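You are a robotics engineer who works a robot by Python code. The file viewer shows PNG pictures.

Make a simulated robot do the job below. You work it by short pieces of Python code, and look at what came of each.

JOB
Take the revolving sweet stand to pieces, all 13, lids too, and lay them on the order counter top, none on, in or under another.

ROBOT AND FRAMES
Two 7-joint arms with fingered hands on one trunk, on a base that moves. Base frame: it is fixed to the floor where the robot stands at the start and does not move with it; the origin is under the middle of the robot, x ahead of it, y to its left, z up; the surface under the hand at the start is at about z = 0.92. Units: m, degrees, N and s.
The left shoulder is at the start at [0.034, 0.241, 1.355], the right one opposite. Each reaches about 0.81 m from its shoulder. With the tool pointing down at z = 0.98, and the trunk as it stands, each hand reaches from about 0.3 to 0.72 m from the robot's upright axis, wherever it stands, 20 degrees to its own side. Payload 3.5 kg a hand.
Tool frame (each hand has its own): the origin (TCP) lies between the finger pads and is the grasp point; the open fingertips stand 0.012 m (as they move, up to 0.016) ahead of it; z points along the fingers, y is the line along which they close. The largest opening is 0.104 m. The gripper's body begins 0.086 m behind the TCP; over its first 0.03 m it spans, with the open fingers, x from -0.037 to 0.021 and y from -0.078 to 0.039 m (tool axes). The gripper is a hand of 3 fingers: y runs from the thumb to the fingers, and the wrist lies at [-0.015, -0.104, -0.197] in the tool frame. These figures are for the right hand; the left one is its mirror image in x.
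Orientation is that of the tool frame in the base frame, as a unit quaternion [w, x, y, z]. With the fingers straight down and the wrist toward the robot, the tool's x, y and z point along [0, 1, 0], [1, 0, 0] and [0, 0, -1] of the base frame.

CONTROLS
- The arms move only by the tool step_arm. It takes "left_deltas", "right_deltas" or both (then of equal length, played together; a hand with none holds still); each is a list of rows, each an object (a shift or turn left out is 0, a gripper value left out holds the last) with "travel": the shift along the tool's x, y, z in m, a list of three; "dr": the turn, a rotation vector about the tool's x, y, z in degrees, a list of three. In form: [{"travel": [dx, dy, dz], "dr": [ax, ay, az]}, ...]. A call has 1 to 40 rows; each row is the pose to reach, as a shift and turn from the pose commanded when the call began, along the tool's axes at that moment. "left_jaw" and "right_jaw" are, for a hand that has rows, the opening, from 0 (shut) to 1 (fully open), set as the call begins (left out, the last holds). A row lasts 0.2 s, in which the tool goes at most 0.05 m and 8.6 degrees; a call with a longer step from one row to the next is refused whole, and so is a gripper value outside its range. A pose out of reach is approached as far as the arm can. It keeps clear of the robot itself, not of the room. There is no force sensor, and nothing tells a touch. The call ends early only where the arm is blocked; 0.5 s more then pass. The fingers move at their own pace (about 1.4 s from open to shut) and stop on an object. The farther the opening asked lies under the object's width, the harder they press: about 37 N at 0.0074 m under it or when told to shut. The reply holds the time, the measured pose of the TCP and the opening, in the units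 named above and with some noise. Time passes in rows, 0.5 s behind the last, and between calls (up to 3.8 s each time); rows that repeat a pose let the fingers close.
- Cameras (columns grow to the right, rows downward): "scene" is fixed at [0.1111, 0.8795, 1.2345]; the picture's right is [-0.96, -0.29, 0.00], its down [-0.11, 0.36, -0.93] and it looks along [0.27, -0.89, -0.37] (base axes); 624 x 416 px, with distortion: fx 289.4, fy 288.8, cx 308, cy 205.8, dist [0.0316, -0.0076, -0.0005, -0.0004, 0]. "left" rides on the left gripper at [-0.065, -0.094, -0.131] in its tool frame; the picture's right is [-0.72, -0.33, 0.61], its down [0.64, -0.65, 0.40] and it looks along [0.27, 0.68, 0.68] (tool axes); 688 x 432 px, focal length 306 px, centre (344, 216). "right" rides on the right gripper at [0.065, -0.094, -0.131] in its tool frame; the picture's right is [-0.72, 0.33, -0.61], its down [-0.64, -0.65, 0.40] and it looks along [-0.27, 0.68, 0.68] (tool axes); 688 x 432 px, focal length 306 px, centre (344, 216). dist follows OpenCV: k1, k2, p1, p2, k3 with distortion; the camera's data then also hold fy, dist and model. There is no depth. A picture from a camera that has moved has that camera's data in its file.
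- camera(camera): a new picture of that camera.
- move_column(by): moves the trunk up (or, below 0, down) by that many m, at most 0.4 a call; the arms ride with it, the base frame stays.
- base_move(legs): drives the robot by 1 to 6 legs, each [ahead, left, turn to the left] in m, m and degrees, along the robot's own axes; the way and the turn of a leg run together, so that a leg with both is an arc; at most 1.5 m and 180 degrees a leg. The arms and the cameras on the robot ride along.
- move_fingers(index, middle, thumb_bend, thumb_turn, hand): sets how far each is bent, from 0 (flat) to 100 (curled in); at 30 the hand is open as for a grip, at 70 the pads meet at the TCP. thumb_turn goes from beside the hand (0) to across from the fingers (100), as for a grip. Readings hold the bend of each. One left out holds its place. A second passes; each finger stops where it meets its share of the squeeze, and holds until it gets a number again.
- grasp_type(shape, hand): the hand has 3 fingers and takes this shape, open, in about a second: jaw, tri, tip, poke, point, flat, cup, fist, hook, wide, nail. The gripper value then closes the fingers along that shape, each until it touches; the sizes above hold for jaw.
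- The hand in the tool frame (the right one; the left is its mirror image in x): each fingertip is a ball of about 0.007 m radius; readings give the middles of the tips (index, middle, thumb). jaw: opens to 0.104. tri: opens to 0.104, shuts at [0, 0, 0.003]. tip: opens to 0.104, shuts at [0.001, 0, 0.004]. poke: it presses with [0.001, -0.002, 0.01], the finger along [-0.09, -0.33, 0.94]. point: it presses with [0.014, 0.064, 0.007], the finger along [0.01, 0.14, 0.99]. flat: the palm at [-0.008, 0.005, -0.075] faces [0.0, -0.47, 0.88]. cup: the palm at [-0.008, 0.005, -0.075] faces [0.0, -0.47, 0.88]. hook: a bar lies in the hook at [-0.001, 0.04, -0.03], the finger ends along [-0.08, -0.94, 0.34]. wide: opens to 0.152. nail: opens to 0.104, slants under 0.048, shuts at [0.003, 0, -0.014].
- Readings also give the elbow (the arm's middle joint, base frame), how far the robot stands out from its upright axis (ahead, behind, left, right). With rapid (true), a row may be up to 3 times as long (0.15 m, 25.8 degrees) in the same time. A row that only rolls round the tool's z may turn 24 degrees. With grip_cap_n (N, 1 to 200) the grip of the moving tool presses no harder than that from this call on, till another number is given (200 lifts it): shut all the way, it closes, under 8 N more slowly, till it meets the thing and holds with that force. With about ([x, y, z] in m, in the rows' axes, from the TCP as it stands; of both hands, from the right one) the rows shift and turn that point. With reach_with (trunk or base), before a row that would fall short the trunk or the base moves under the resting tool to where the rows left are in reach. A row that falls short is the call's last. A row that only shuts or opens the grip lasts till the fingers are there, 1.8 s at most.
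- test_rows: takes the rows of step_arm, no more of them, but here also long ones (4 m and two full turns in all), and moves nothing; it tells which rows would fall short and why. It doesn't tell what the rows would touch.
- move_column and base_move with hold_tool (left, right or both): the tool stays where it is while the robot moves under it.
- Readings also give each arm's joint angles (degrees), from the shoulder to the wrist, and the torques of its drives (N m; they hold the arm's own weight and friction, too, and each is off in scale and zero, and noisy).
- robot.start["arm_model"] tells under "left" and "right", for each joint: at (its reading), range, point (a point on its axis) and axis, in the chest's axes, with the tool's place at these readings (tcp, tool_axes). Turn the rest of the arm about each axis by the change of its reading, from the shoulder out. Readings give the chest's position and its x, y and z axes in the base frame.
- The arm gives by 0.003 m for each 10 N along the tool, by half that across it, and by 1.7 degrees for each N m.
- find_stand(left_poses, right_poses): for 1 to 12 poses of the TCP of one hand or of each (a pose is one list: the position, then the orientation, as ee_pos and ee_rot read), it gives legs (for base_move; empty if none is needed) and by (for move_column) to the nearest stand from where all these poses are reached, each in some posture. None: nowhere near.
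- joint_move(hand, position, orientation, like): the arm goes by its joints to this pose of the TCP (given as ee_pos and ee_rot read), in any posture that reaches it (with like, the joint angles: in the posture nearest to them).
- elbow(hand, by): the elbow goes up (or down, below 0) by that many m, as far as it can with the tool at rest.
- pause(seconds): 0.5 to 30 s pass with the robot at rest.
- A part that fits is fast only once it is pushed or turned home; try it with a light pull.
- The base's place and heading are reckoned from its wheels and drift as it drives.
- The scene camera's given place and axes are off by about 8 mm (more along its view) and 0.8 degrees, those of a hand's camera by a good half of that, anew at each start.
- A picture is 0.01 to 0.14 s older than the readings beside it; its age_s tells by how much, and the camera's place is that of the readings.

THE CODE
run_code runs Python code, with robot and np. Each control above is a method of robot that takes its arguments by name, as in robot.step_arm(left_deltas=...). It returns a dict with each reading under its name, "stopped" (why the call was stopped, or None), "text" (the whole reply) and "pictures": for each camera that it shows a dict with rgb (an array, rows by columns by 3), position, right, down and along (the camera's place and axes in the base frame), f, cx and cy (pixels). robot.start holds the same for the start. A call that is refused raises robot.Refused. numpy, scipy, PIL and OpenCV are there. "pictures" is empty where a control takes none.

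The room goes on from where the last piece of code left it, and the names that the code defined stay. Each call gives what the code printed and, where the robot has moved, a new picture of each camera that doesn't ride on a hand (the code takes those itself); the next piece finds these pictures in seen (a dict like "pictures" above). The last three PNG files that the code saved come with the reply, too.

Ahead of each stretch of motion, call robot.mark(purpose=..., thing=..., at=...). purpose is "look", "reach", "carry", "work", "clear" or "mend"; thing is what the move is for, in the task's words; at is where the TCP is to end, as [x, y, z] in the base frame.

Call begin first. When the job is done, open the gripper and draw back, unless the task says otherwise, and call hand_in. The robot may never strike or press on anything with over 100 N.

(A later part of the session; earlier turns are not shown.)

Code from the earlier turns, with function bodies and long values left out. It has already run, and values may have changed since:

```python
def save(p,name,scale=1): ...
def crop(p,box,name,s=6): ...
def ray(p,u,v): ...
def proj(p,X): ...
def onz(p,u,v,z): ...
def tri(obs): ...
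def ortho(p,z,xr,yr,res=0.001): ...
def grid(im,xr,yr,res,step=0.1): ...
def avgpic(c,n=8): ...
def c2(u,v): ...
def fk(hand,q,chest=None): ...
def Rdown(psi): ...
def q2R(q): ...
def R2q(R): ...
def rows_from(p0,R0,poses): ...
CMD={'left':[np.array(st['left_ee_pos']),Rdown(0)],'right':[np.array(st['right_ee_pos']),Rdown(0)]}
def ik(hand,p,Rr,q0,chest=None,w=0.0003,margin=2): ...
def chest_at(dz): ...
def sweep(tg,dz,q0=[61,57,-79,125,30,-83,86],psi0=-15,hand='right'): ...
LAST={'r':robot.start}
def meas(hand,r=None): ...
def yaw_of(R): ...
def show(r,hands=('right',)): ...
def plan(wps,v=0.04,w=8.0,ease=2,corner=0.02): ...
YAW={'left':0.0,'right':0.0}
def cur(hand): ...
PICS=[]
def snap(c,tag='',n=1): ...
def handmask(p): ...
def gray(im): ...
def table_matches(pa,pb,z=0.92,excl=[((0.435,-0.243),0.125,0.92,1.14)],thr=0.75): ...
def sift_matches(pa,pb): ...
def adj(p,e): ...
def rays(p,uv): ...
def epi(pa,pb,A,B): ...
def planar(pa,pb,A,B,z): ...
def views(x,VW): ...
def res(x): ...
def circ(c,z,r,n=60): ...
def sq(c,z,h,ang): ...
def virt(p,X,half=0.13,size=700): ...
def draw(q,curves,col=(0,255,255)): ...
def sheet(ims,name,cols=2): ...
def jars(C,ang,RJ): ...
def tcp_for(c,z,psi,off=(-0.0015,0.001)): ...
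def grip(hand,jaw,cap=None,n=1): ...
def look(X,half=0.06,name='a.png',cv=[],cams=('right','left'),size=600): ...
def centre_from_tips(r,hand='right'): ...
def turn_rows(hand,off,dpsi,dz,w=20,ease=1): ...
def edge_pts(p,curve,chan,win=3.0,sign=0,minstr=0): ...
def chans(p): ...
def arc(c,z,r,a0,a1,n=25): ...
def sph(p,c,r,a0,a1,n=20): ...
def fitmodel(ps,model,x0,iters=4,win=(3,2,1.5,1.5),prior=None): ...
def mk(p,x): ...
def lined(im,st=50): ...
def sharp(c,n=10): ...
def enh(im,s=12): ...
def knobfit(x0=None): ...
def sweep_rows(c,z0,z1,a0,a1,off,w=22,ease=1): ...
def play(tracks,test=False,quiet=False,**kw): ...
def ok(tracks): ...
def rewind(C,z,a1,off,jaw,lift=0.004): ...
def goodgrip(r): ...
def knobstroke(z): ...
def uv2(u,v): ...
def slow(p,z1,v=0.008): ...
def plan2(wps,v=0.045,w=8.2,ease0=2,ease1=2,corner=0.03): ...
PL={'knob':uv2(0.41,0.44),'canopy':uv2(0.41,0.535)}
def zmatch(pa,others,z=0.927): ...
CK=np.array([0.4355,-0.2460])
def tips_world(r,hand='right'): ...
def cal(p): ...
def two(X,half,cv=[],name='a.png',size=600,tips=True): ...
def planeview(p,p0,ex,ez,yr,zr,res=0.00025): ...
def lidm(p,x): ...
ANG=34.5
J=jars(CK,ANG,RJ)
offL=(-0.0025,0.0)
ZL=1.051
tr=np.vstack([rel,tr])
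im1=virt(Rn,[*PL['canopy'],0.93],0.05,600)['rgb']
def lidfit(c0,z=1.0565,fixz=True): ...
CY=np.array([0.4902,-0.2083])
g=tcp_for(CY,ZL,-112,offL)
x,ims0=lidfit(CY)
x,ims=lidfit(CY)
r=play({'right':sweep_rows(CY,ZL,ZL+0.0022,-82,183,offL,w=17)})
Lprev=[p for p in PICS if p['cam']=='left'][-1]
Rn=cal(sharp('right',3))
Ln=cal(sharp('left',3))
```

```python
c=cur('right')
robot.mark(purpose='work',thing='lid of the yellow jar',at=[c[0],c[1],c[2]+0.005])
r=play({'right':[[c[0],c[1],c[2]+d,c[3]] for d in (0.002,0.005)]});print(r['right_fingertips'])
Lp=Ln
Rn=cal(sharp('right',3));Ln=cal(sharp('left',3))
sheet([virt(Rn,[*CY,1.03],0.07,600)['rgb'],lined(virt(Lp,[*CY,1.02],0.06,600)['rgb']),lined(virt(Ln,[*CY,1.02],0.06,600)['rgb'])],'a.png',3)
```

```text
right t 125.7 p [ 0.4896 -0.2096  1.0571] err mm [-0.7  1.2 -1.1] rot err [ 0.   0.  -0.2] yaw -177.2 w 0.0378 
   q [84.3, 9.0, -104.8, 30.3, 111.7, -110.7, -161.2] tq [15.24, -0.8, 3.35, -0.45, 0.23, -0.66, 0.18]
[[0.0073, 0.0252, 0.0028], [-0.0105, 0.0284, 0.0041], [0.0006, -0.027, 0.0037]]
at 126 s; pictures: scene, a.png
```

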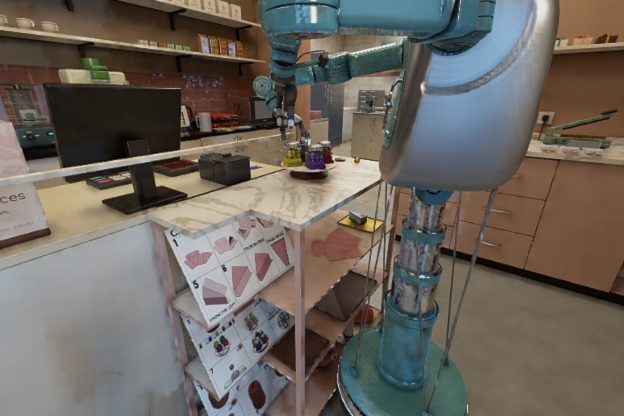

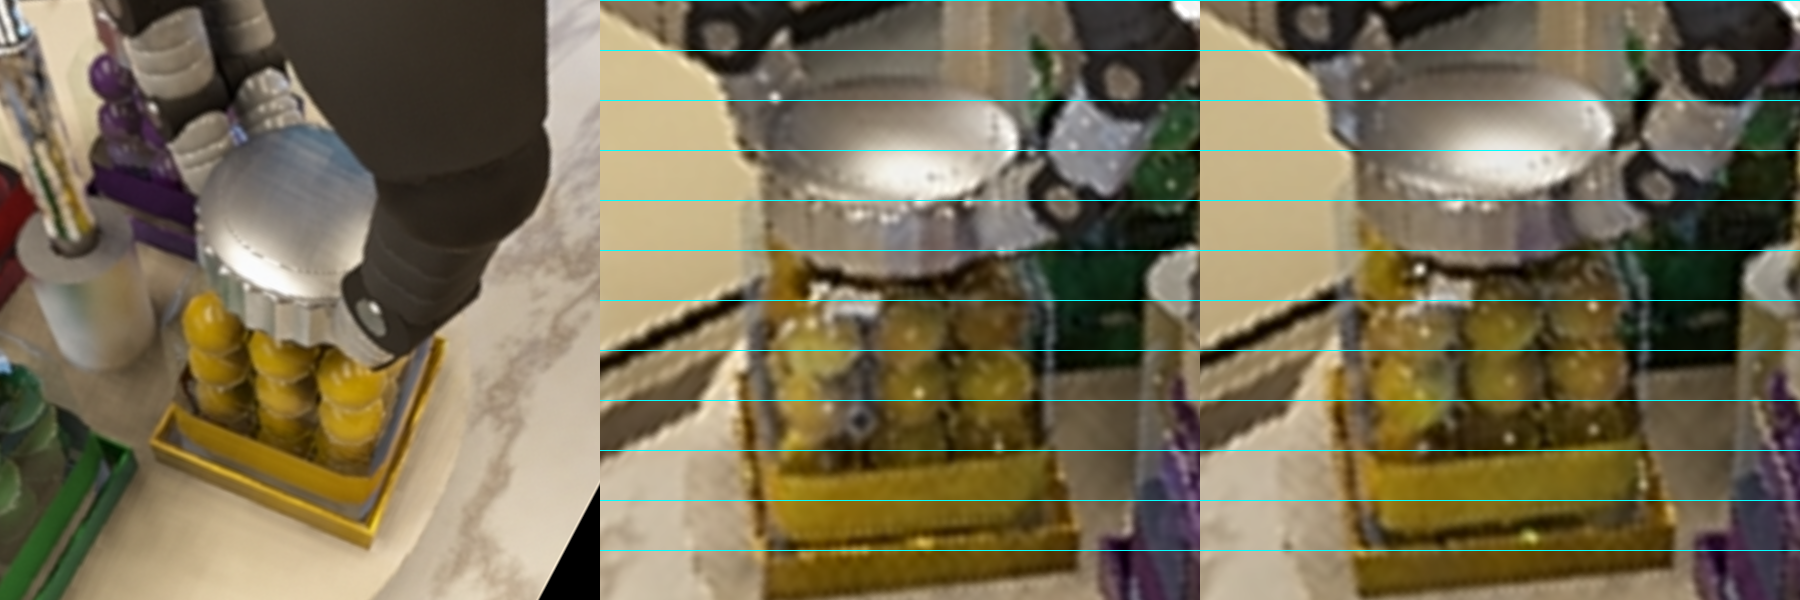

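```python
c=cur('right')
z2=ZL+0.0025
robot.mark(purpose='reach',thing='lid of the yellow jar',at=[float(x) for x in tcp_for(CY,z2,-112,offL)[:3]])
r=play({'right':[[c[0],c[1],z2+0.001,c[3]]]},quiet=True)
c=cur('right')
tr=sweep_rows(CY,z2,z2,183,-112,offL,w=21)
r=play({'right':np.vstack([[c[0],c[1],z2,c[3]],tr])},right_jaw=0.58);print(r['right_fingertips'])
x,ims=lidfit(CY,z=1.059);sheet(ims,'a.png',2)
```

```text
right t 131.2 p [ 0.4936 -0.2083  1.0549] err mm [1.1 0.9 1.4] rot err [-0.1  0.1 -0.3] yaw -112.3 w 0.0606 
   q [88.1, 15.3, -107.7, 66.2, 83.7, -106.9, 163.3] tq [12.63, -0.91, 4.71, -0.02, -0.39, -0.67, 0.1]
[[0.0058, 0.0365, 0.0038], [-0.011, 0.0374, 0.0044], [-0.0007, -0.0385, 0.0033]]
lid by right cam [ 0.4908 -0.206 ] 0.56 left cam [ 0.4928 -0.2076] 0.2
at 131 s; pictures: scene, a.png
```

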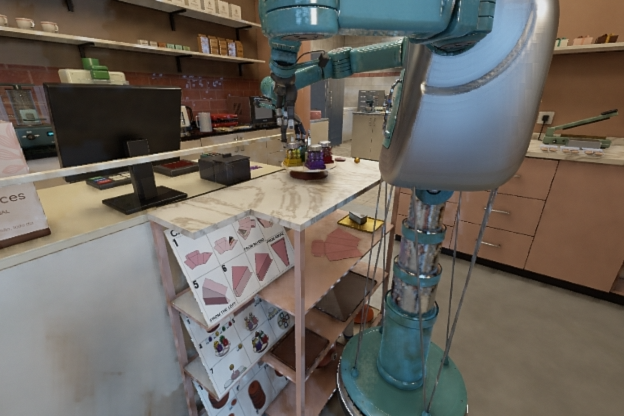

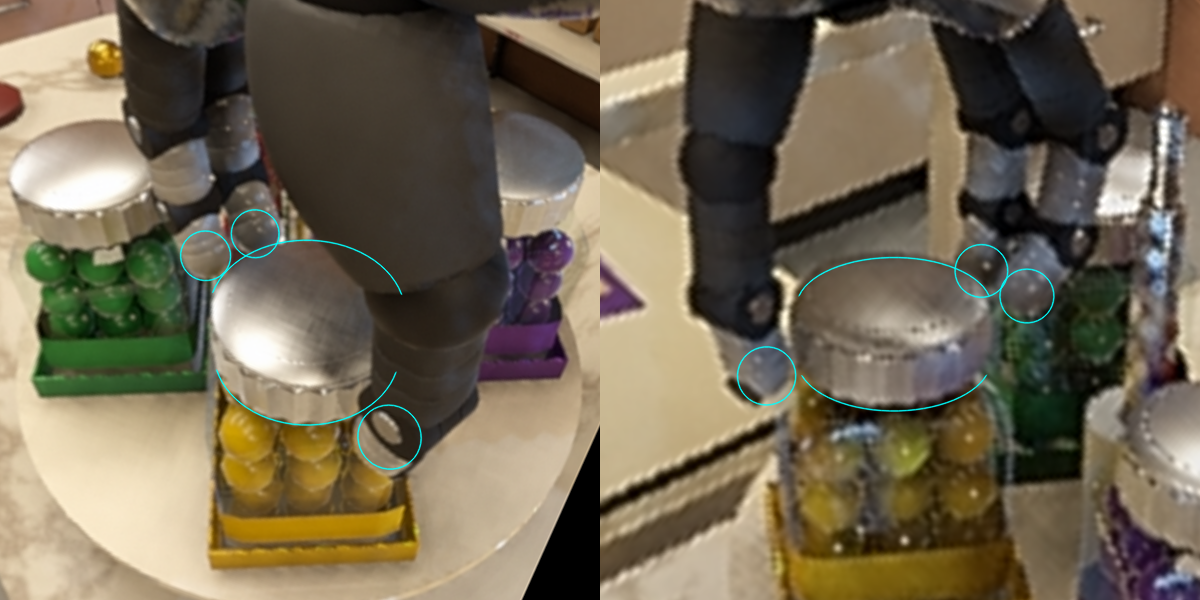

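```python
CY=np.array([0.4908,-0.2082])
robot.mark(purpose='work',thing='lid of the yellow jar',at=[float(x) for x in tcp_for(CY,z2+0.006,183,offL)[:3]])
r=grip('right',0.0,22,n=1);print(centre_from_tips(r))
L_a=cal(sharp('left',3))
r=play({'right':sweep_rows(CY,z2,z2+0.004,-112,20,offL,w=17)});print(r['right_fingertips'],centre_from_tips(r))
Rn=cal(sharp('right',3));Ln=cal(sharp('left',3))
sheet([virt(Rn,[*CY,1.03],0.07,600)['rgb'],lined(virt(L_a,[*CY,1.02],0.06,600)['rgb']),lined(virt(Ln,[*CY,1.02],0.06,600)['rgb'])],'a.png',3)
```

```text
right t 132.6 p [ 0.4937 -0.208   1.0545] err mm [1.2 1.2 1. ] rot err [ 0.   0.1 -0. ] yaw -112.0 w 0.0429 
   q [88.1, 15.4, -107.6, 66.4, 83.5, -106.9, 163.1] tq [12.97, -1.16, 4.45, -0.69, -0.44, -0.73, 0.18]
   tips [[0.006, 0.0262, 0.0039], [-0.0111, 0.0291, 0.0037], [-0.0003, -0.0303, 0.0026]] [55.0, 53.0, 52.0, 100.0]
(array([-0.0074, -0.0009]), np.float64(0.03023593064311927))
right t 134.8 p [ 0.4876 -0.2057  1.056 ] err mm [-2.3  0.2 -1.5] rot err [-0.2 -0.1  0.1] yaw 20.1 w 0.0397 
   q [103.7, 48.3, -126.8, 110.2, 48.5, -38.0, 66.2] tq [11.19, -2.11, 6.42, -0.55, -0.59, 0.65, 0.14]
[[0.0059, 0.0248, 0.0042], [-0.0119, 0.0278, 0.0041], [-0.0003, -0.0303, 0.0026]] (array([-0.0077, -0.0016]), np.float64(0.029668073159244388))
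at 135 s; pictures: scene, a.png
```

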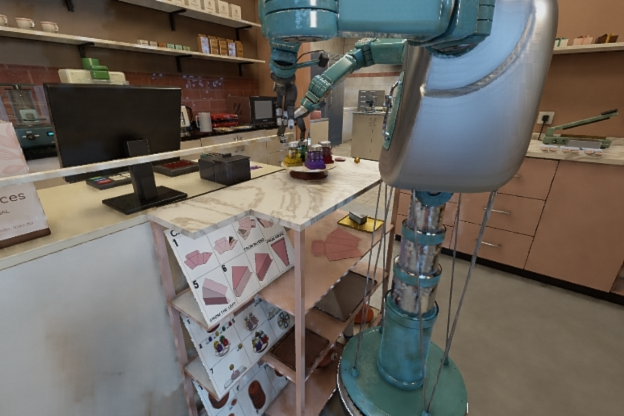

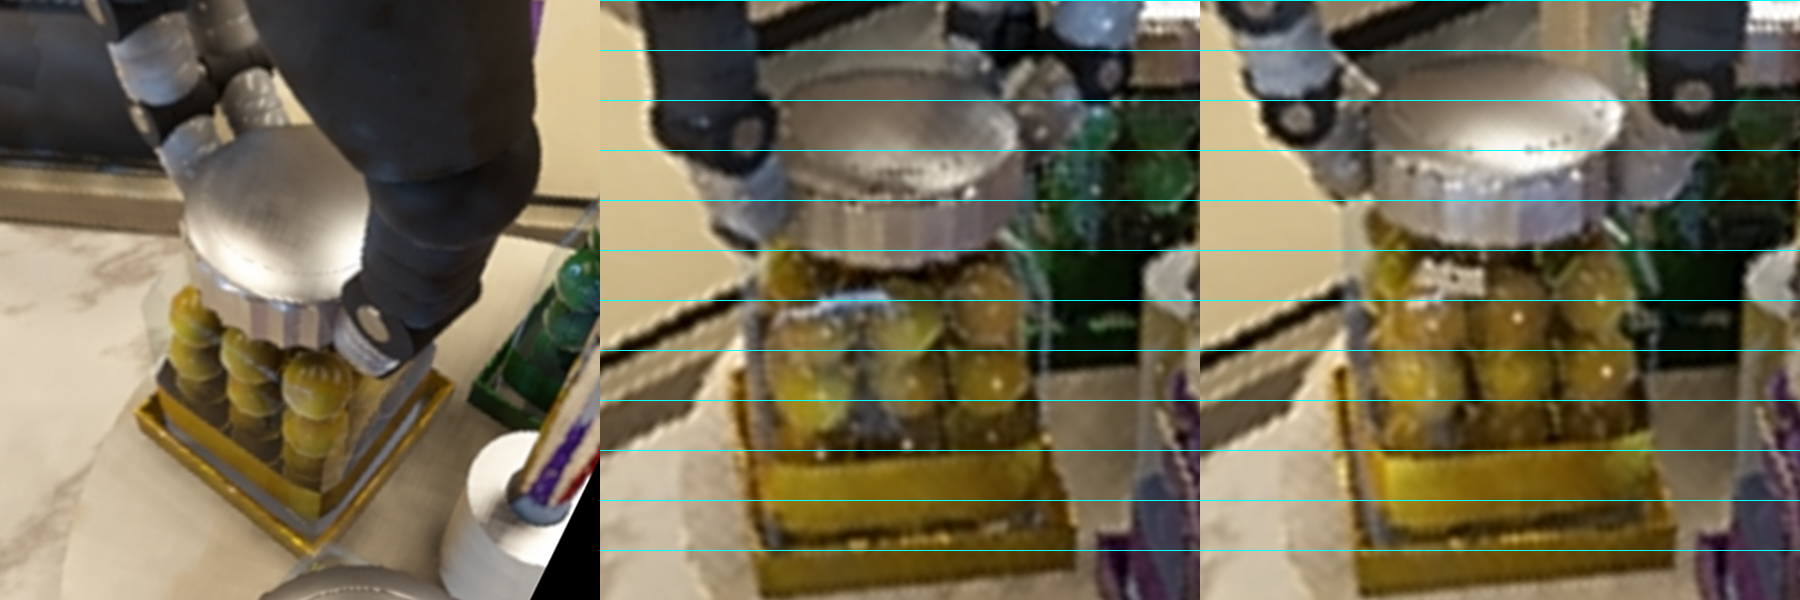

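```python
r=play({'right':sweep_rows(CY,z2+0.004,z2+0.005,20,100,offL,w=17)});print(r['right_fingertips'],centre_from_tips(r))
L_b=Ln
Rn=cal(sharp('right',3));Ln=cal(sharp('left',3))
sheet([virt(Rn,[*CY,1.03],0.07,600)['rgb'],lined(virt(L_b,[*CY,1.02],0.06,600)['rgb']),lined(virt(Ln,[*CY,1.02],0.06,600)['rgb'])],'a.png',3)
```

```text
right t 136.9 p [ 0.4888 -0.2063  1.0581] err mm [ 0.5  2.3 -0.4] rot err [0.1 0.  0.1] yaw 100.1 w 0.0394 
   q [84.3, 41.5, -98.4, 71.3, 127.0, -66.1, -82.7] tq [12.45, -0.51, 6.4, 0.05, 1.11, 0.05, 0.13]
[[0.0059, 0.0248, 0.0042], [-0.0103, 0.028, 0.0041], [-0.0012, -0.0297, 0.0023]] (array([-0.0076, -0.0011]), np.float64(0.02926930698226161))
at 137 s; pictures: scene, a.png
```

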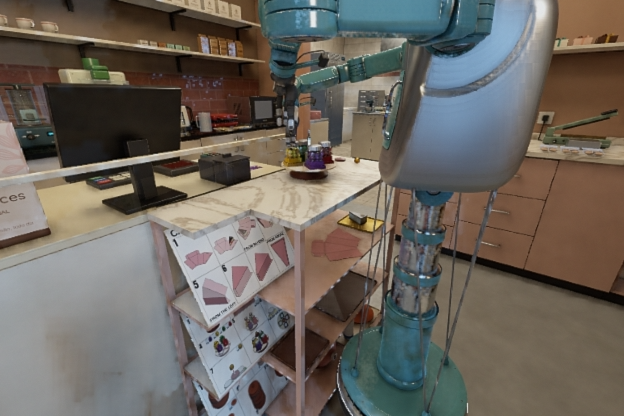

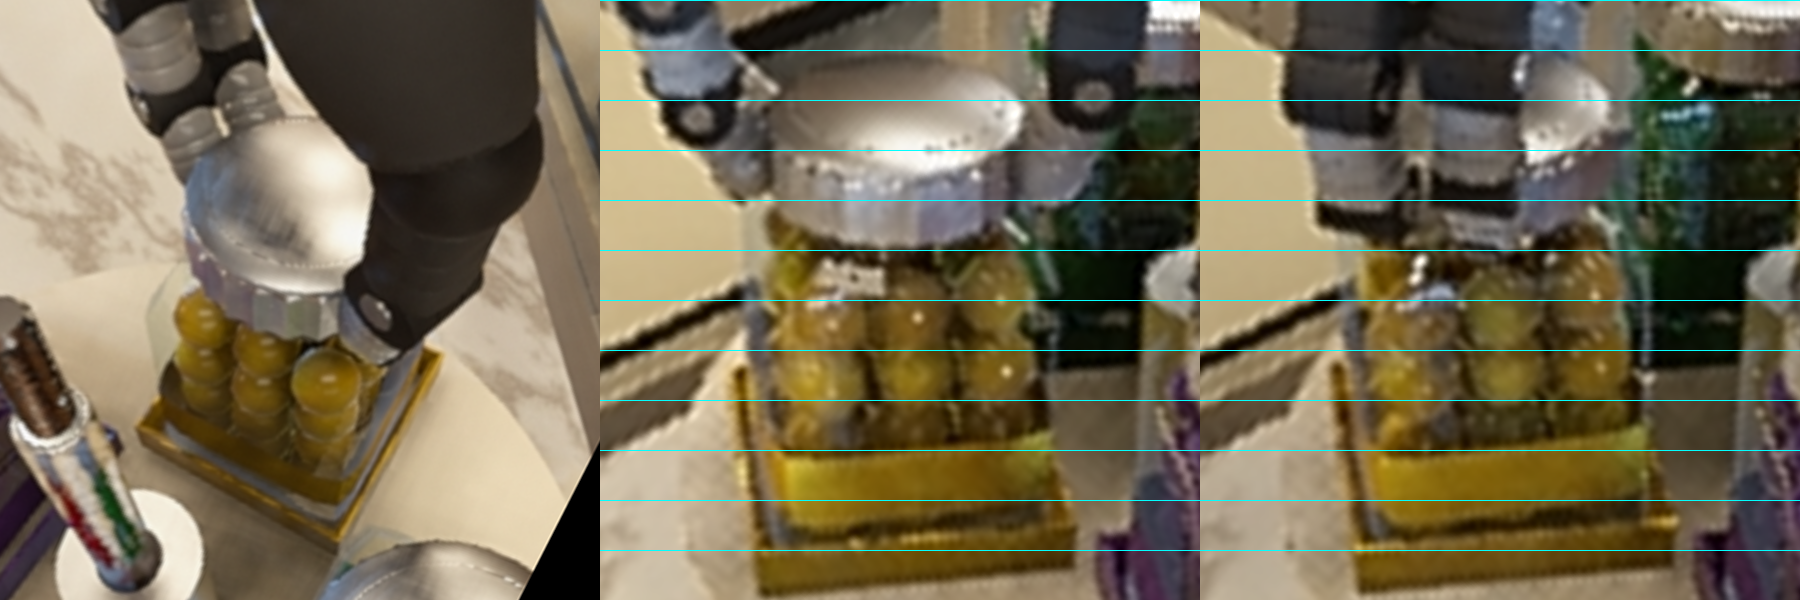

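```python
r=play({'right':sweep_rows(CY,z2+0.005,z2+0.0055,100,183,offL,w=17)});print(r['right_fingertips'],centre_from_tips(r))
L_b=Ln
Rn=cal(sharp('right',3));Ln=cal(sharp('left',3))
sheet([virt(Rn,[*CY,1.03],0.07,600)['rgb'],lined(virt(L_b,[*CY,1.02],0.06,600)['rgb']),lined(virt(Ln,[*CY,1.02],0.06,600)['rgb'])],'a.png',3)
```

```text
right t 138.7 p [ 0.4913 -0.2105  1.06  ] err mm [0.4 0.2 1. ] rot err [0.1 0.1 0.1] yaw -176.9 w 0.039 
   q [84.8, 9.3, -104.3, 31.1, 111.4, -111.3, -161.0] tq [14.53, -0.8, 3.13, -0.41, 0.12, -0.56, 0.19]
[[0.0059, 0.0248, 0.0042], [-0.0103, 0.028, 0.0041], [0.0005, -0.0299, 0.0024]] (array([-0.0077, -0.0015]), np.float64(0.02958731515012161))
at 139 s; pictures: scene, a.png
```

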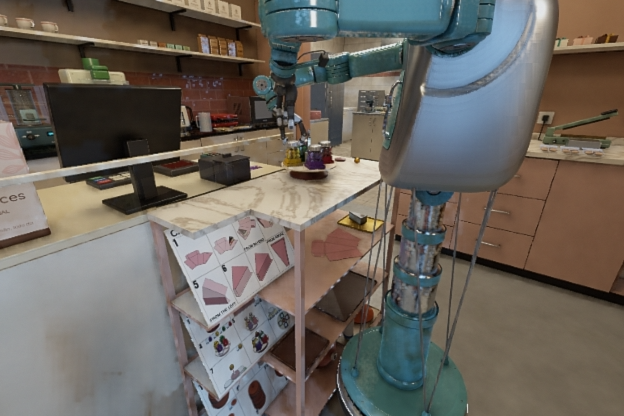

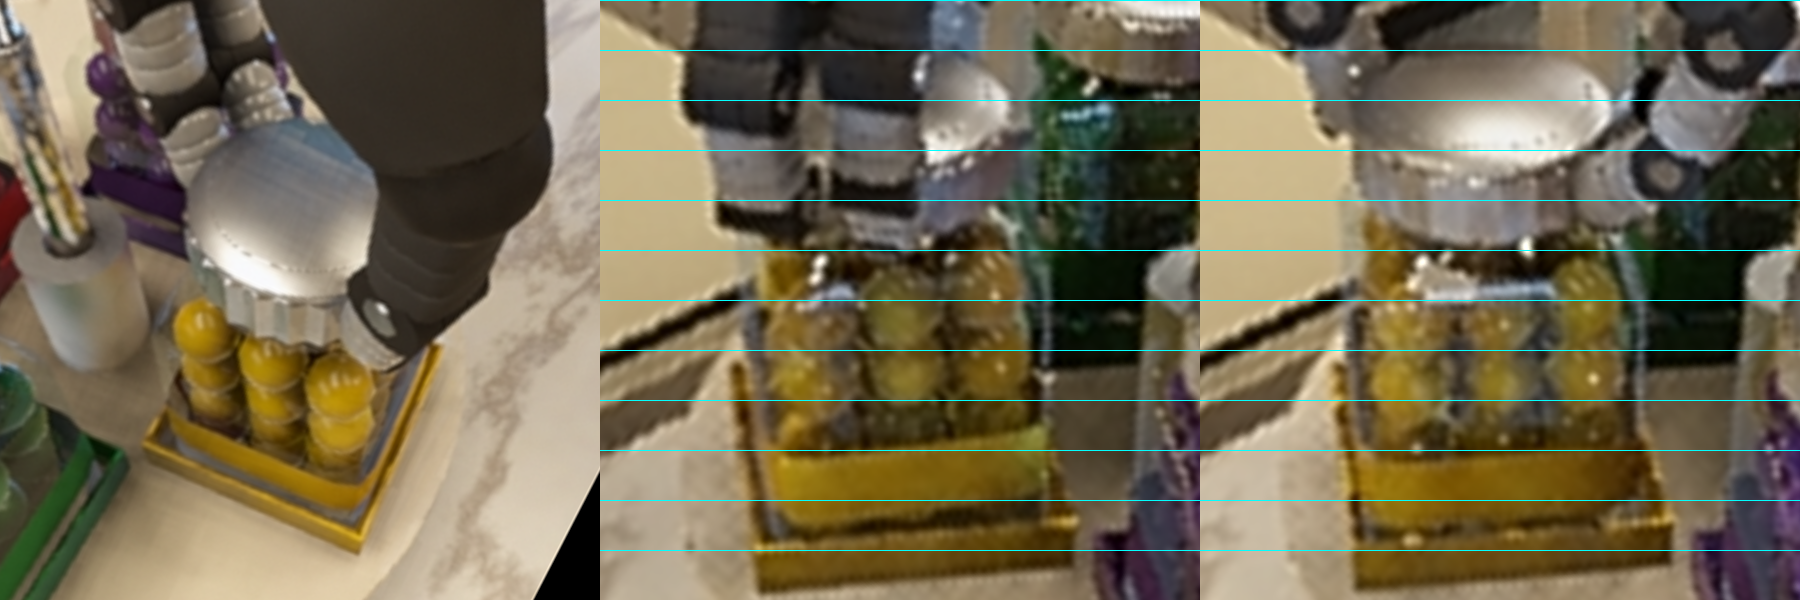

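```python
def lifttest(C,d=0.005):
    global Ln,Rn
    c=cur('right')
    r=play({'right':[[c[0],c[1],c[2]+k*d,c[3]] for k in (0.4,1)]});print(r['right_fingertips'])
    Lp=Ln
    Rn=cal(sharp('right',3));Ln=cal(sharp('left',3))
    sheet([virt(Rn,[*C,1.03],0.07,600)['rgb'],lined(virt(Lp,[*C,1.02],0.06,600)['rgb']),lined(virt(Ln,[*C,1.02],0.06,600)['rgb'])],'a.png',3)
lifttest(CY)
```

```text
right t 139.5 p [ 0.4907 -0.2103  1.0636] err mm [-0.2  0.4 -0.4] rot err [-0.   0.2  0.1] yaw -176.9 w 0.0389 
   q [85.2, 9.5, -104.1, 31.4, 111.5, -111.6, -160.6] tq [14.48, -1.33, 3.12, -0.99, 0.07, -0.64, 0.12]
[[0.0059, 0.0248, 0.0042], [-0.0103, 0.028, 0.0041], [0.0009, -0.0303, 0.0027]]
at 140 s; pictures: scene, a.png
```

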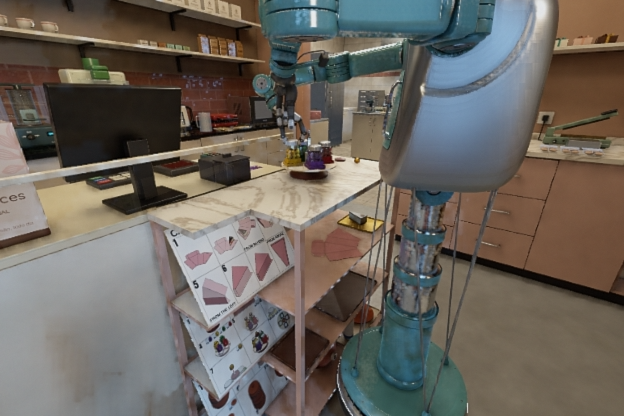

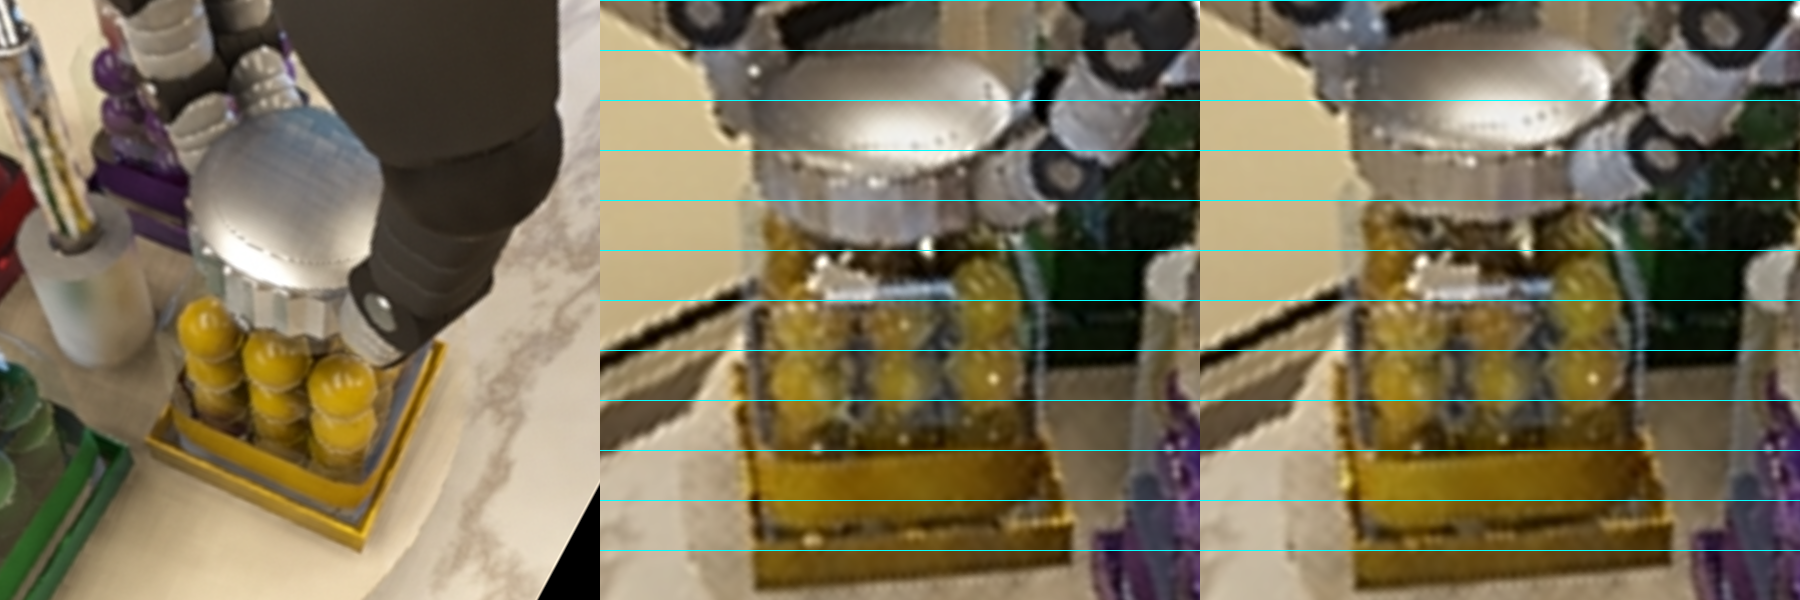

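```python
PL.update({'lid_yel':uv2(0.322,0.565),'lid_pur':uv2(0.322,0.48),'lid_red':uv2(0.322,0.395),'lid_grn':uv2(0.322,0.31)})
def carry_lid(name,yaw1,off=(-0.004,-0.001),zp=0.9315):
    c=cur('right');d=tcp_for(PL[name],0.95,yaw1,off)
    y0=c[3]
    head=np.array([[c[0],c[1],c[2]+0.007,y0],[c[0],c[1],c[2]+0.02,y0-3]])
    tr=plan2([head[-1],[c[0],c[1],1.14,y0-22],[0.475,-0.29,1.145,y0+(yaw1-y0)*0.42],[d[0]*0.8+0.2*0.475,d[1]*0.8-0.2*0.29,1.10,y0+(yaw1-y0)*0.74],[d[0],d[1],0.99,yaw1+6],d],ease0=0,ease1=1)
    return np.vstack([head,tr,slow(d,zp,0.007)])
tr=carry_lid('lid_yel',70);print(np.round(tr,3))
robot.mark(purpose='carry',thing='lid of the yellow jar',at=[float(x) for x in tr[-1][:3]])
if ok({'right':tr}):
    r=play({'right':tr});print(r['right_fingertips'])
    Rn=cal(sharp('right',3));Ln=cal(sharp('left',4))
    sheet([virt(Rn,[*PL['lid_yel'],0.93],0.06,700)['rgb'],virt(Ln,[*CK,1.03],0.125,700)['rgb']],'a.png',2)
```

```text
[[  0.491  -0.211   1.071 183.   ]
 [  0.491  -0.211   1.084 180.   ]
 [  0.491  -0.211   1.107 172.352]
 [  0.491  -0.211   1.129 164.704]
 [  0.488  -0.223   1.14  157.055]
 [  0.484  -0.247   1.142 149.407]
 [  0.479  -0.271   1.144 141.759]
 [  0.473  -0.297   1.142 134.111]
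 [  0.463  -0.331   1.134 126.463]
 [  0.454  -0.365   1.124 118.815]
 [  0.444  -0.4     1.115 111.166]
 [  0.434  -0.434   1.105 103.518]
 [  0.427  -0.458   1.083  95.87 ]
 [  0.423  -0.472   1.048  88.222]
 [  0.42   -0.485   1.011  80.574]
 [  0.417  -0.493   0.971  73.195]
 [  0.417  -0.494   0.95   70.   ]
 [  0.417  -0.494   0.944  70.   ]
 [  0.417  -0.494   0.938  70.   ]
 [  0.417  -0.494   0.932  70.   ]]
20 rows: every row is in reach
right t 144.0 p [ 0.4182 -0.4926  0.9327] err mm [0.8 0.9 1.2] rot err [-0.1  0.2 -0. ] yaw 70.0 w 0.04 
   q [60.9, 60.2, -93.2, 43.5, 143.9, -65.0, -110.3] tq [7.58, 3.03, 3.4, -0.65, 0.56, 0.1, 0.14]
[[0.0059, 0.0248, 0.0042], [-0.0103, 0.028, 0.0041], [-0.0002, -0.031, 0.0032]]
at 144 s; pictures: scene, a.png
```

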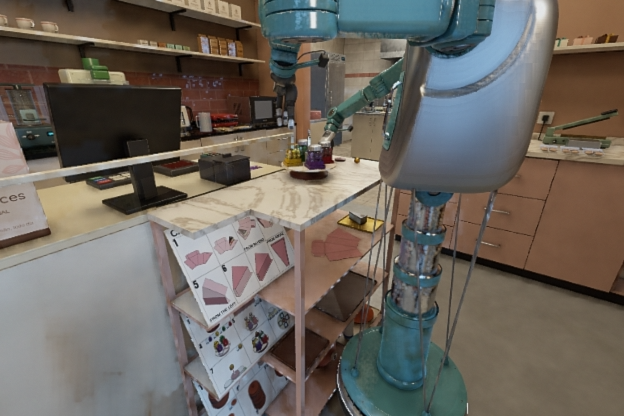

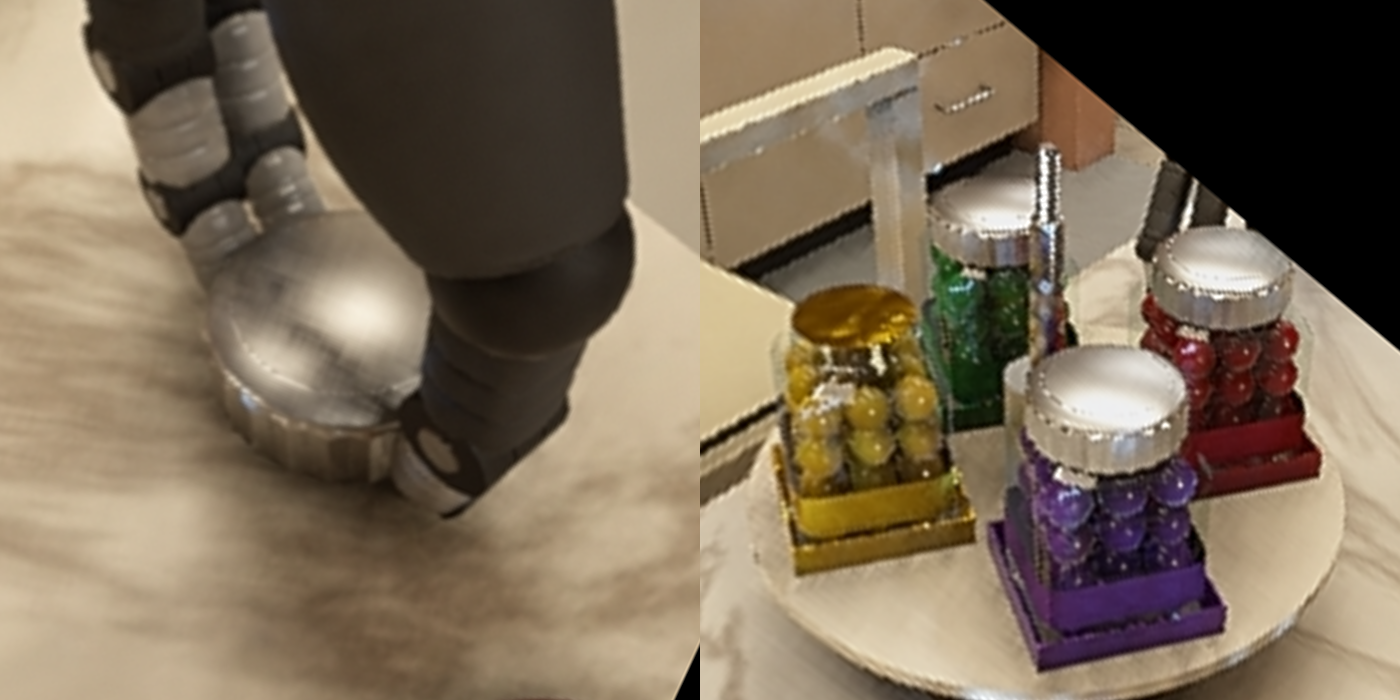

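```python
def leftfit(c0,z=1.0565):
    Ln=cal(sharp('left',4));m=lambda p,x: lidm(p,[x[0],x[1],z,z-0.0157,0.0242])
    x,e=fitmodel([Ln],m,c0,4,(3,2,1.5,1.5),prior='mask');d=x-CK;print('left fit',x,round(e,2),'r %.4f ang %.1f'%(np.linalg.norm(d),np.degrees(np.arctan2(d[1],d[0]))));return x
CP=leftfit(J['pur'])
def to_lid(C,yaw1):
    c=cur('right');g=tcp_for(C,ZL,yaw1,offL);y0=c[3]
    rel=np.array([c,c,[c[0],c[1],0.940,c[3]],[c[0],c[1],0.965,c[3]-1]])
    f=lambda s:y0+(yaw1-y0)*s
    tr=plan2([rel[-1],[c[0],c[1],1.01,f(0.08)],[0.5*c[0]+0.5*0.36,0.6*c[1]+0.4*-0.33,1.125,f(0.35)],[0.365,-0.27,1.145,f(0.65)],[g[0]-0.004,g[1],1.135,f(0.9)],[g[0],g[1],1.105,yaw1],[g[0],g[1],1.088,yaw1]],ease0=0,ease1=1)
    return rel,tr
rel,tr=to_lid(CP,-20);print(np.round(tr,3))
if ok({'right':np.vstack([rel,tr])}):
    robot.mark(purpose='clear',thing='lid of the yellow jar',at=[float(x) for x in rel[-1][:3]])
    r=play({'right':rel},right_jaw=0.58)
    Rn=cal(sharp('right',3));im1=virt(Rn,[*PL['lid_yel'],0.93],0.06,600)['rgb']
    robot.mark(purpose='reach',thing='lid of the purple jar',at=[*map(float,tr[-1][:2]),ZL])
    r=play({'right':tr})
    x,ims=lidfit(CP);sheet([im1]+ims,'a.png',3)
```

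```text
left fit [ 0.3987 -0.1928] 0.2 r 0.0647 ang 124.6
[[  0.416  -0.49    1.01   62.367]
 [  0.408  -0.471   1.049  54.464]
 [  0.398  -0.449   1.088  46.395]
 [  0.389  -0.423   1.12   38.244]
 [  0.382  -0.381   1.131  30.405]
 [  0.375  -0.337   1.137  22.872]
 [  0.369  -0.292   1.142  15.301]
 [  0.371  -0.255   1.143   7.114]
 [  0.382  -0.226   1.139  -1.077]
 [  0.393  -0.199   1.134  -9.269]
 [  0.398  -0.19    1.11  -17.456]
 [  0.4    -0.19    1.088 -20.   ]]
16 rows: every row is in reach
right t 146.1 p [ 0.4184 -0.4918  0.9639] err mm [ 1.   1.7 -1.1] rot err [-0.2  0.  -0.2] yaw 68.8 w 0.0589 
   q [64.8, 66.1, -93.0, 53.2, 140.2, -63.6, -103.7] tq [7.32, 2.7, 4.6, -0.5, 0.82, -0.34, 0.1]
right t 148.9 p [ 0.4001 -0.189   1.0863] err mm [ 0.5  1.4 -1.7] rot err [-0.1  0.2 -0. ] yaw -20.0 w 0.0603 
   q [76.2, 47.2, -90.6, 133.2, 38.1, -98.5, 103.9] tq [8.14, -0.56, 5.26, 1.21, -0.88, -0.09, 0.18]
lid by right cam [ 0.3976 -0.1932] 0.19 left cam [ 0.3989 -0.1929] 0.2
at 149 s; pictures: scene, a.png
```

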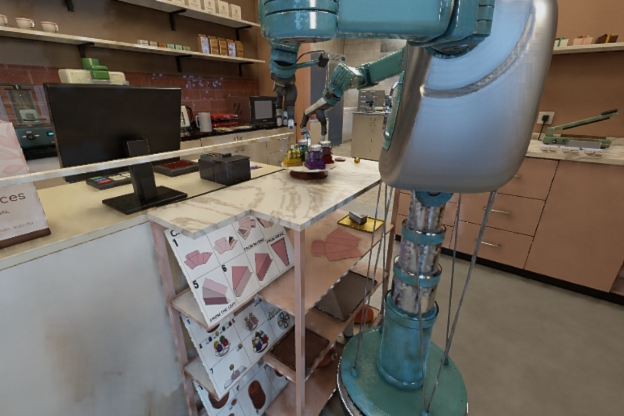

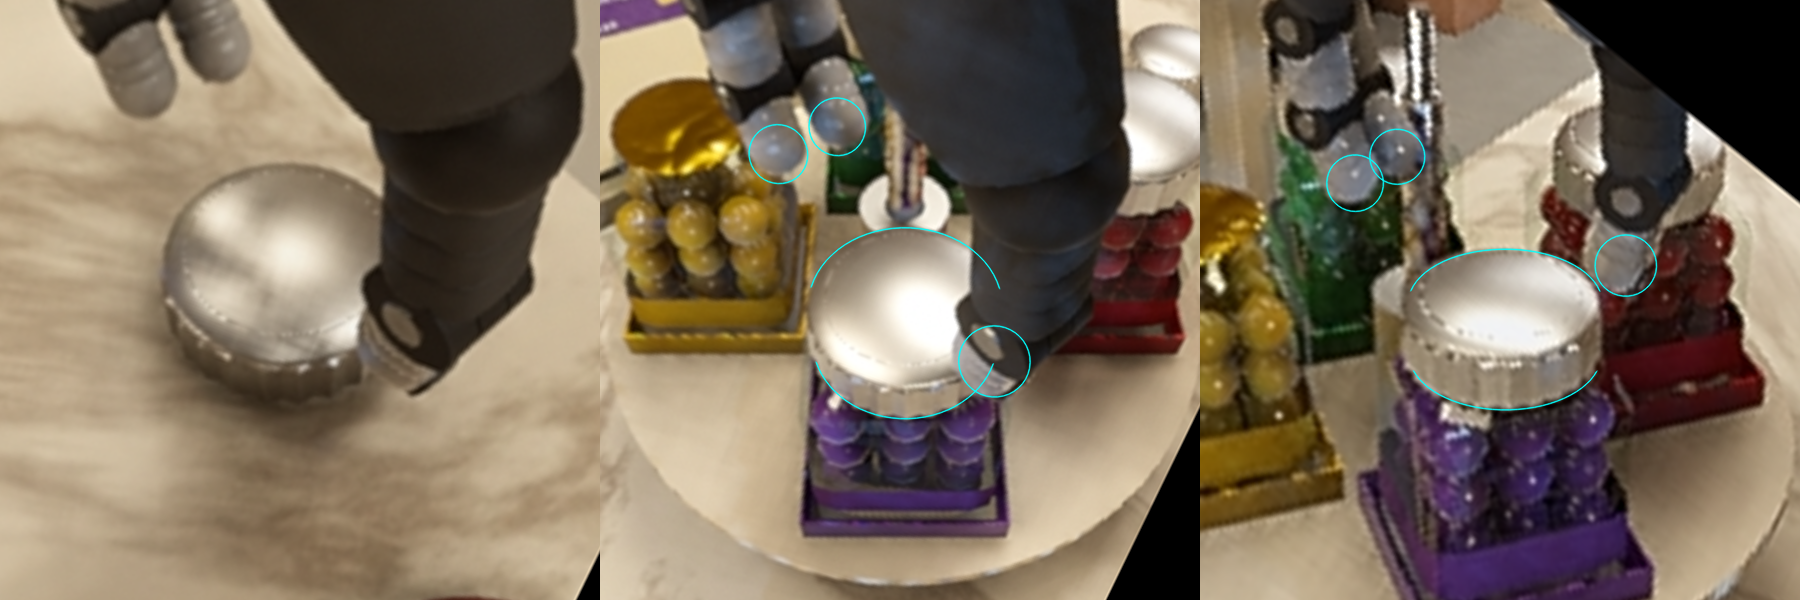

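```python
CMD['right'][0]=CMD['right'][0]+[0.0003,0.0012,0.0]
offL=(-0.003,0.0)
def polar(C): d=C-CK;return np.linalg.norm(d),np.degrees(np.arctan2(d[1],d[0]))
def arc_rows(C,a_end,yaw0,z0,z1,r_end=0.0665):
    r0,a0=polar(C)
    fr=np.cumsum([0,0.25,0.6,1,1,1,1,1,1,1,0.6,0.25]);fr/=fr[-1]
    dy=np.cumsum([5]+[8]*(len(fr)-1))
    out=[]
    for f,d in zip(fr,dy):
        a=np.radians(a0+(a_end-a0)*f);rr=r0+(r_end-r0)*f
        out.append(tcp_for(CK+rr*np.array([np.cos(a),np.sin(a)]),z0+(z1-z0)*d/dy[-1],yaw0+d,offL))
    return np.array(out)
CP=np.array([0.3981,-0.1929])
g=tcp_for(CP,ZL,-20,offL)
r=play({'right':plan2([cur('right'),g],v=0.02,ease0=1,ease1=1,corner=0)})
CY=CK+0.0665*np.array([np.cos(np.radians(34.5)),np.sin(np.radians(34.5))])
robot.mark(purpose='work',thing='lid of the purple jar',at=[float(x) for x in tcp_for(CY,ZL+0.003,183,offL)[:3]])
r=grip('right',0.0,24,n=2);print(centre_from_tips(r))
tr=arc_rows(CP,34.5,-20,ZL,ZL+0.0012)
if goodgrip(r) and ok({'right':np.vstack([tr,sweep_rows(CY,ZL+0.0012,ZL+0.003,tr[-1][3],183,offL,w=17)])}):
    r=play({'right':tr});print(r['right_fingertips'],centre_from_tips(r))
Rn=cal(sharp('right',3));Ln=cal(sharp('left',3))
cvs=[sq(c,0.9805,0.0325,ANG) for c in J.values()]
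sheet([draw(virt(Rn,[*CY,1.02],0.1,750),cvs),draw(virt(Ln,[*CK,1.02],0.125,750),cvs)],'a.png',2)
```

```text
right t 149.9 p [ 0.3995 -0.1894  1.0503] err mm [ 0.4  0.7 -0.7] rot err [-0.1  0.2 -0. ] yaw -20.0 w 0.0603 
   q [72.4, 46.8, -94.4, 130.3, 32.0, -94.8, 105.2] tq [8.1, -0.38, 5.12, 1.7, -0.83, 0.04, 0.15]
right t 151.4 p [ 0.3993 -0.1892  1.0502] err mm [ 0.2  0.9 -0.8] rot err [-0.1  0.2 -0. ] yaw -20.0 w 0.0382 
   q [72.4, 46.9, -94.4, 130.4, 31.9, -94.8, 105.3] tq [8.61, -0.14, 5.1, 1.84, -0.91, -0.21, 0.17]
   tips [[0.0064, 0.0258, 0.004], [-0.0112, 0.0267, 0.0043], [-0.0001, -0.0278, 0.0033]] [56.0, 55.0, 55.0, 100.0]
(array([-0.0038, -0.0002]), np.float64(0.0278769095117826))
20 rows: every row is in reach
right t 154.2 p [ 0.4861 -0.2079  1.0541] err mm [-1.3 -0.4  1.9] rot err [ 0.5  0.  -0.1] yaw 72.9 w 0.0343 
   q [82.0, 51.0, -96.6, 87.9, 112.4, -46.9, -49.1] tq [10.01, -0.02, 5.65, -0.26, -0.17, 0.58, 0.09]
[[0.0073, 0.023, 0.0038], [-0.0112, 0.0258, 0.0044], [-0.0007, -0.0286, 0.0024]] (array([-0.0059, -0.0014]), np.float64(0.027702210405990052))
at 154 s; pictures: scene, a.png
```

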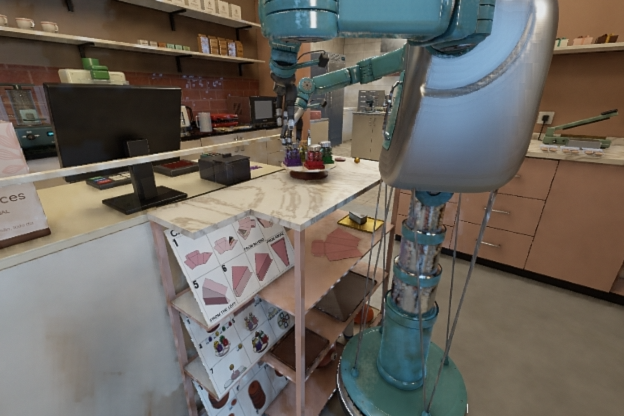

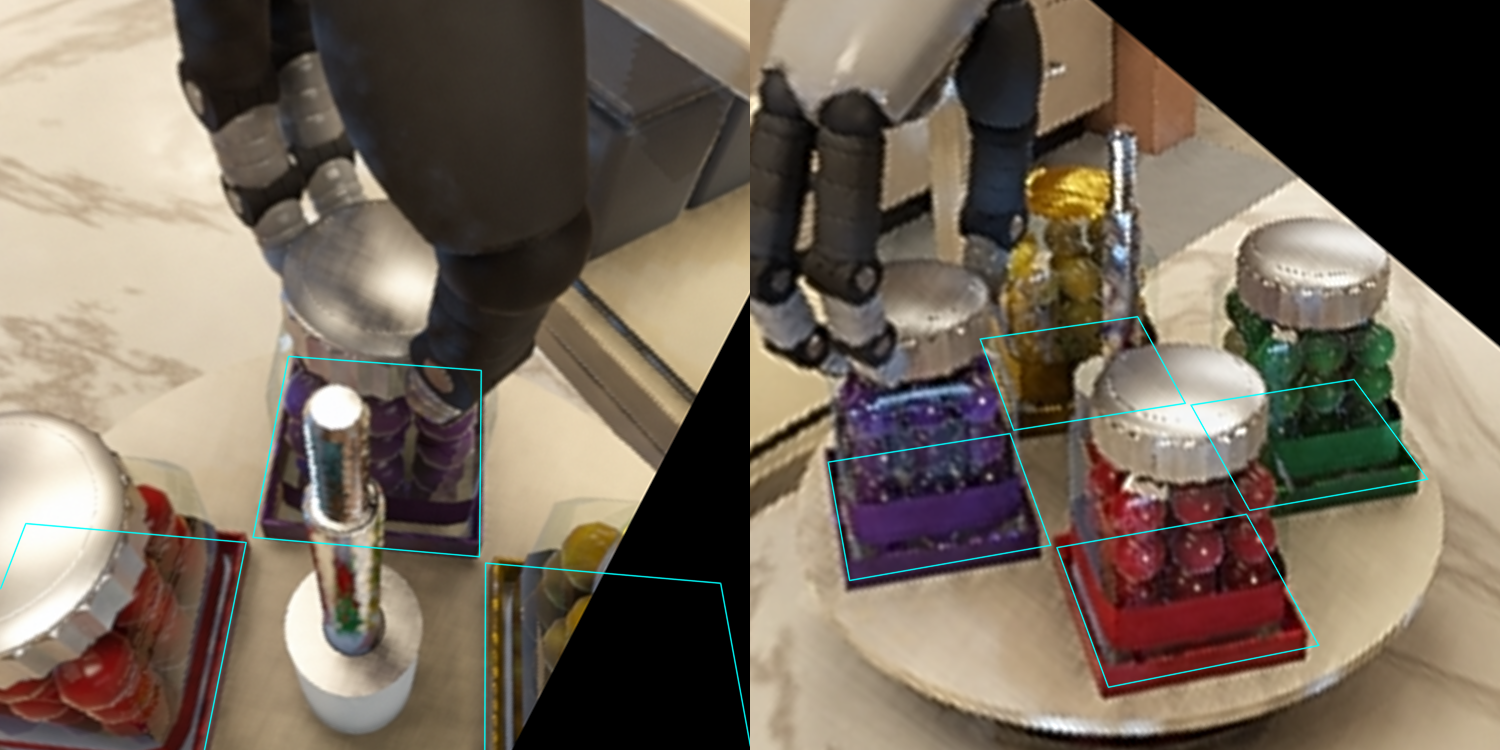

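```python
r=play({'right':sweep_rows(CY,ZL+0.0008,ZL+0.0018,YAW['right'],183,offL,w=17)});print(r['right_fingertips'],centre_from_tips(r))
L_a=cal(sharp('left',3))
z2=ZL+0.0025
c=cur('right')
robot.mark(purpose='reach',thing='lid of the purple jar',at=[float(x) for x in tcp_for(CY,z2,-112,offL)[:3]])
tr=sweep_rows(CY,z2,z2,183,-112,offL,w=21)
r=play({'right':np.vstack([[c[0],c[1],z2,c[3]],tr])},right_jaw=0.58);print(r['right_fingertips'])
x,ims=lidfit(CY,z=1.0595);sheet([lined(virt(L_a,[*CY,1.02],0.06,600)['rgb'])]+ims,'a.png',3)
```

```text
right t 156.3 p [ 0.4892 -0.2123  1.0528] err mm [-1.3 -1.   0. ] rot err [ 0.3  0.3 -0.2] yaw -177.2 w 0.0343 
   q [82.7, 9.7, -97.9, 30.3, 105.5, -112.6, -160.9] tq [13.24, -2.08, 3.15, -0.03, 0.38, 0.24, -0.01]
[[0.0073, 0.023, 0.0038], [-0.0112, 0.0258, 0.0044], [0.0011, -0.0291, 0.0035]] (array([-0.0059, -0.0018]), np.float64(0.028144698736451944))
right t 161.4 p [ 0.4932 -0.2098  1.0533] err mm [ 0.1 -0.3 -0.2] rot err [-0.2  0.2 -0.1] yaw -112.1 w 0.0613 
   q [88.0, 15.6, -106.4, 66.7, 82.7, -108.0, 163.1] tq [12.7, -0.35, 4.88, -0.25, -0.43, -0.54, 0.21]
[[0.0056, 0.0366, 0.0037], [-0.0112, 0.0368, 0.0043], [0.0002, -0.0373, 0.0029]]
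lid by right cam [ 0.4905 -0.2075] 0.38 left cam [ 0.4935 -0.208 ] 0.19
at 161 s; pictures: scene, a.png
```

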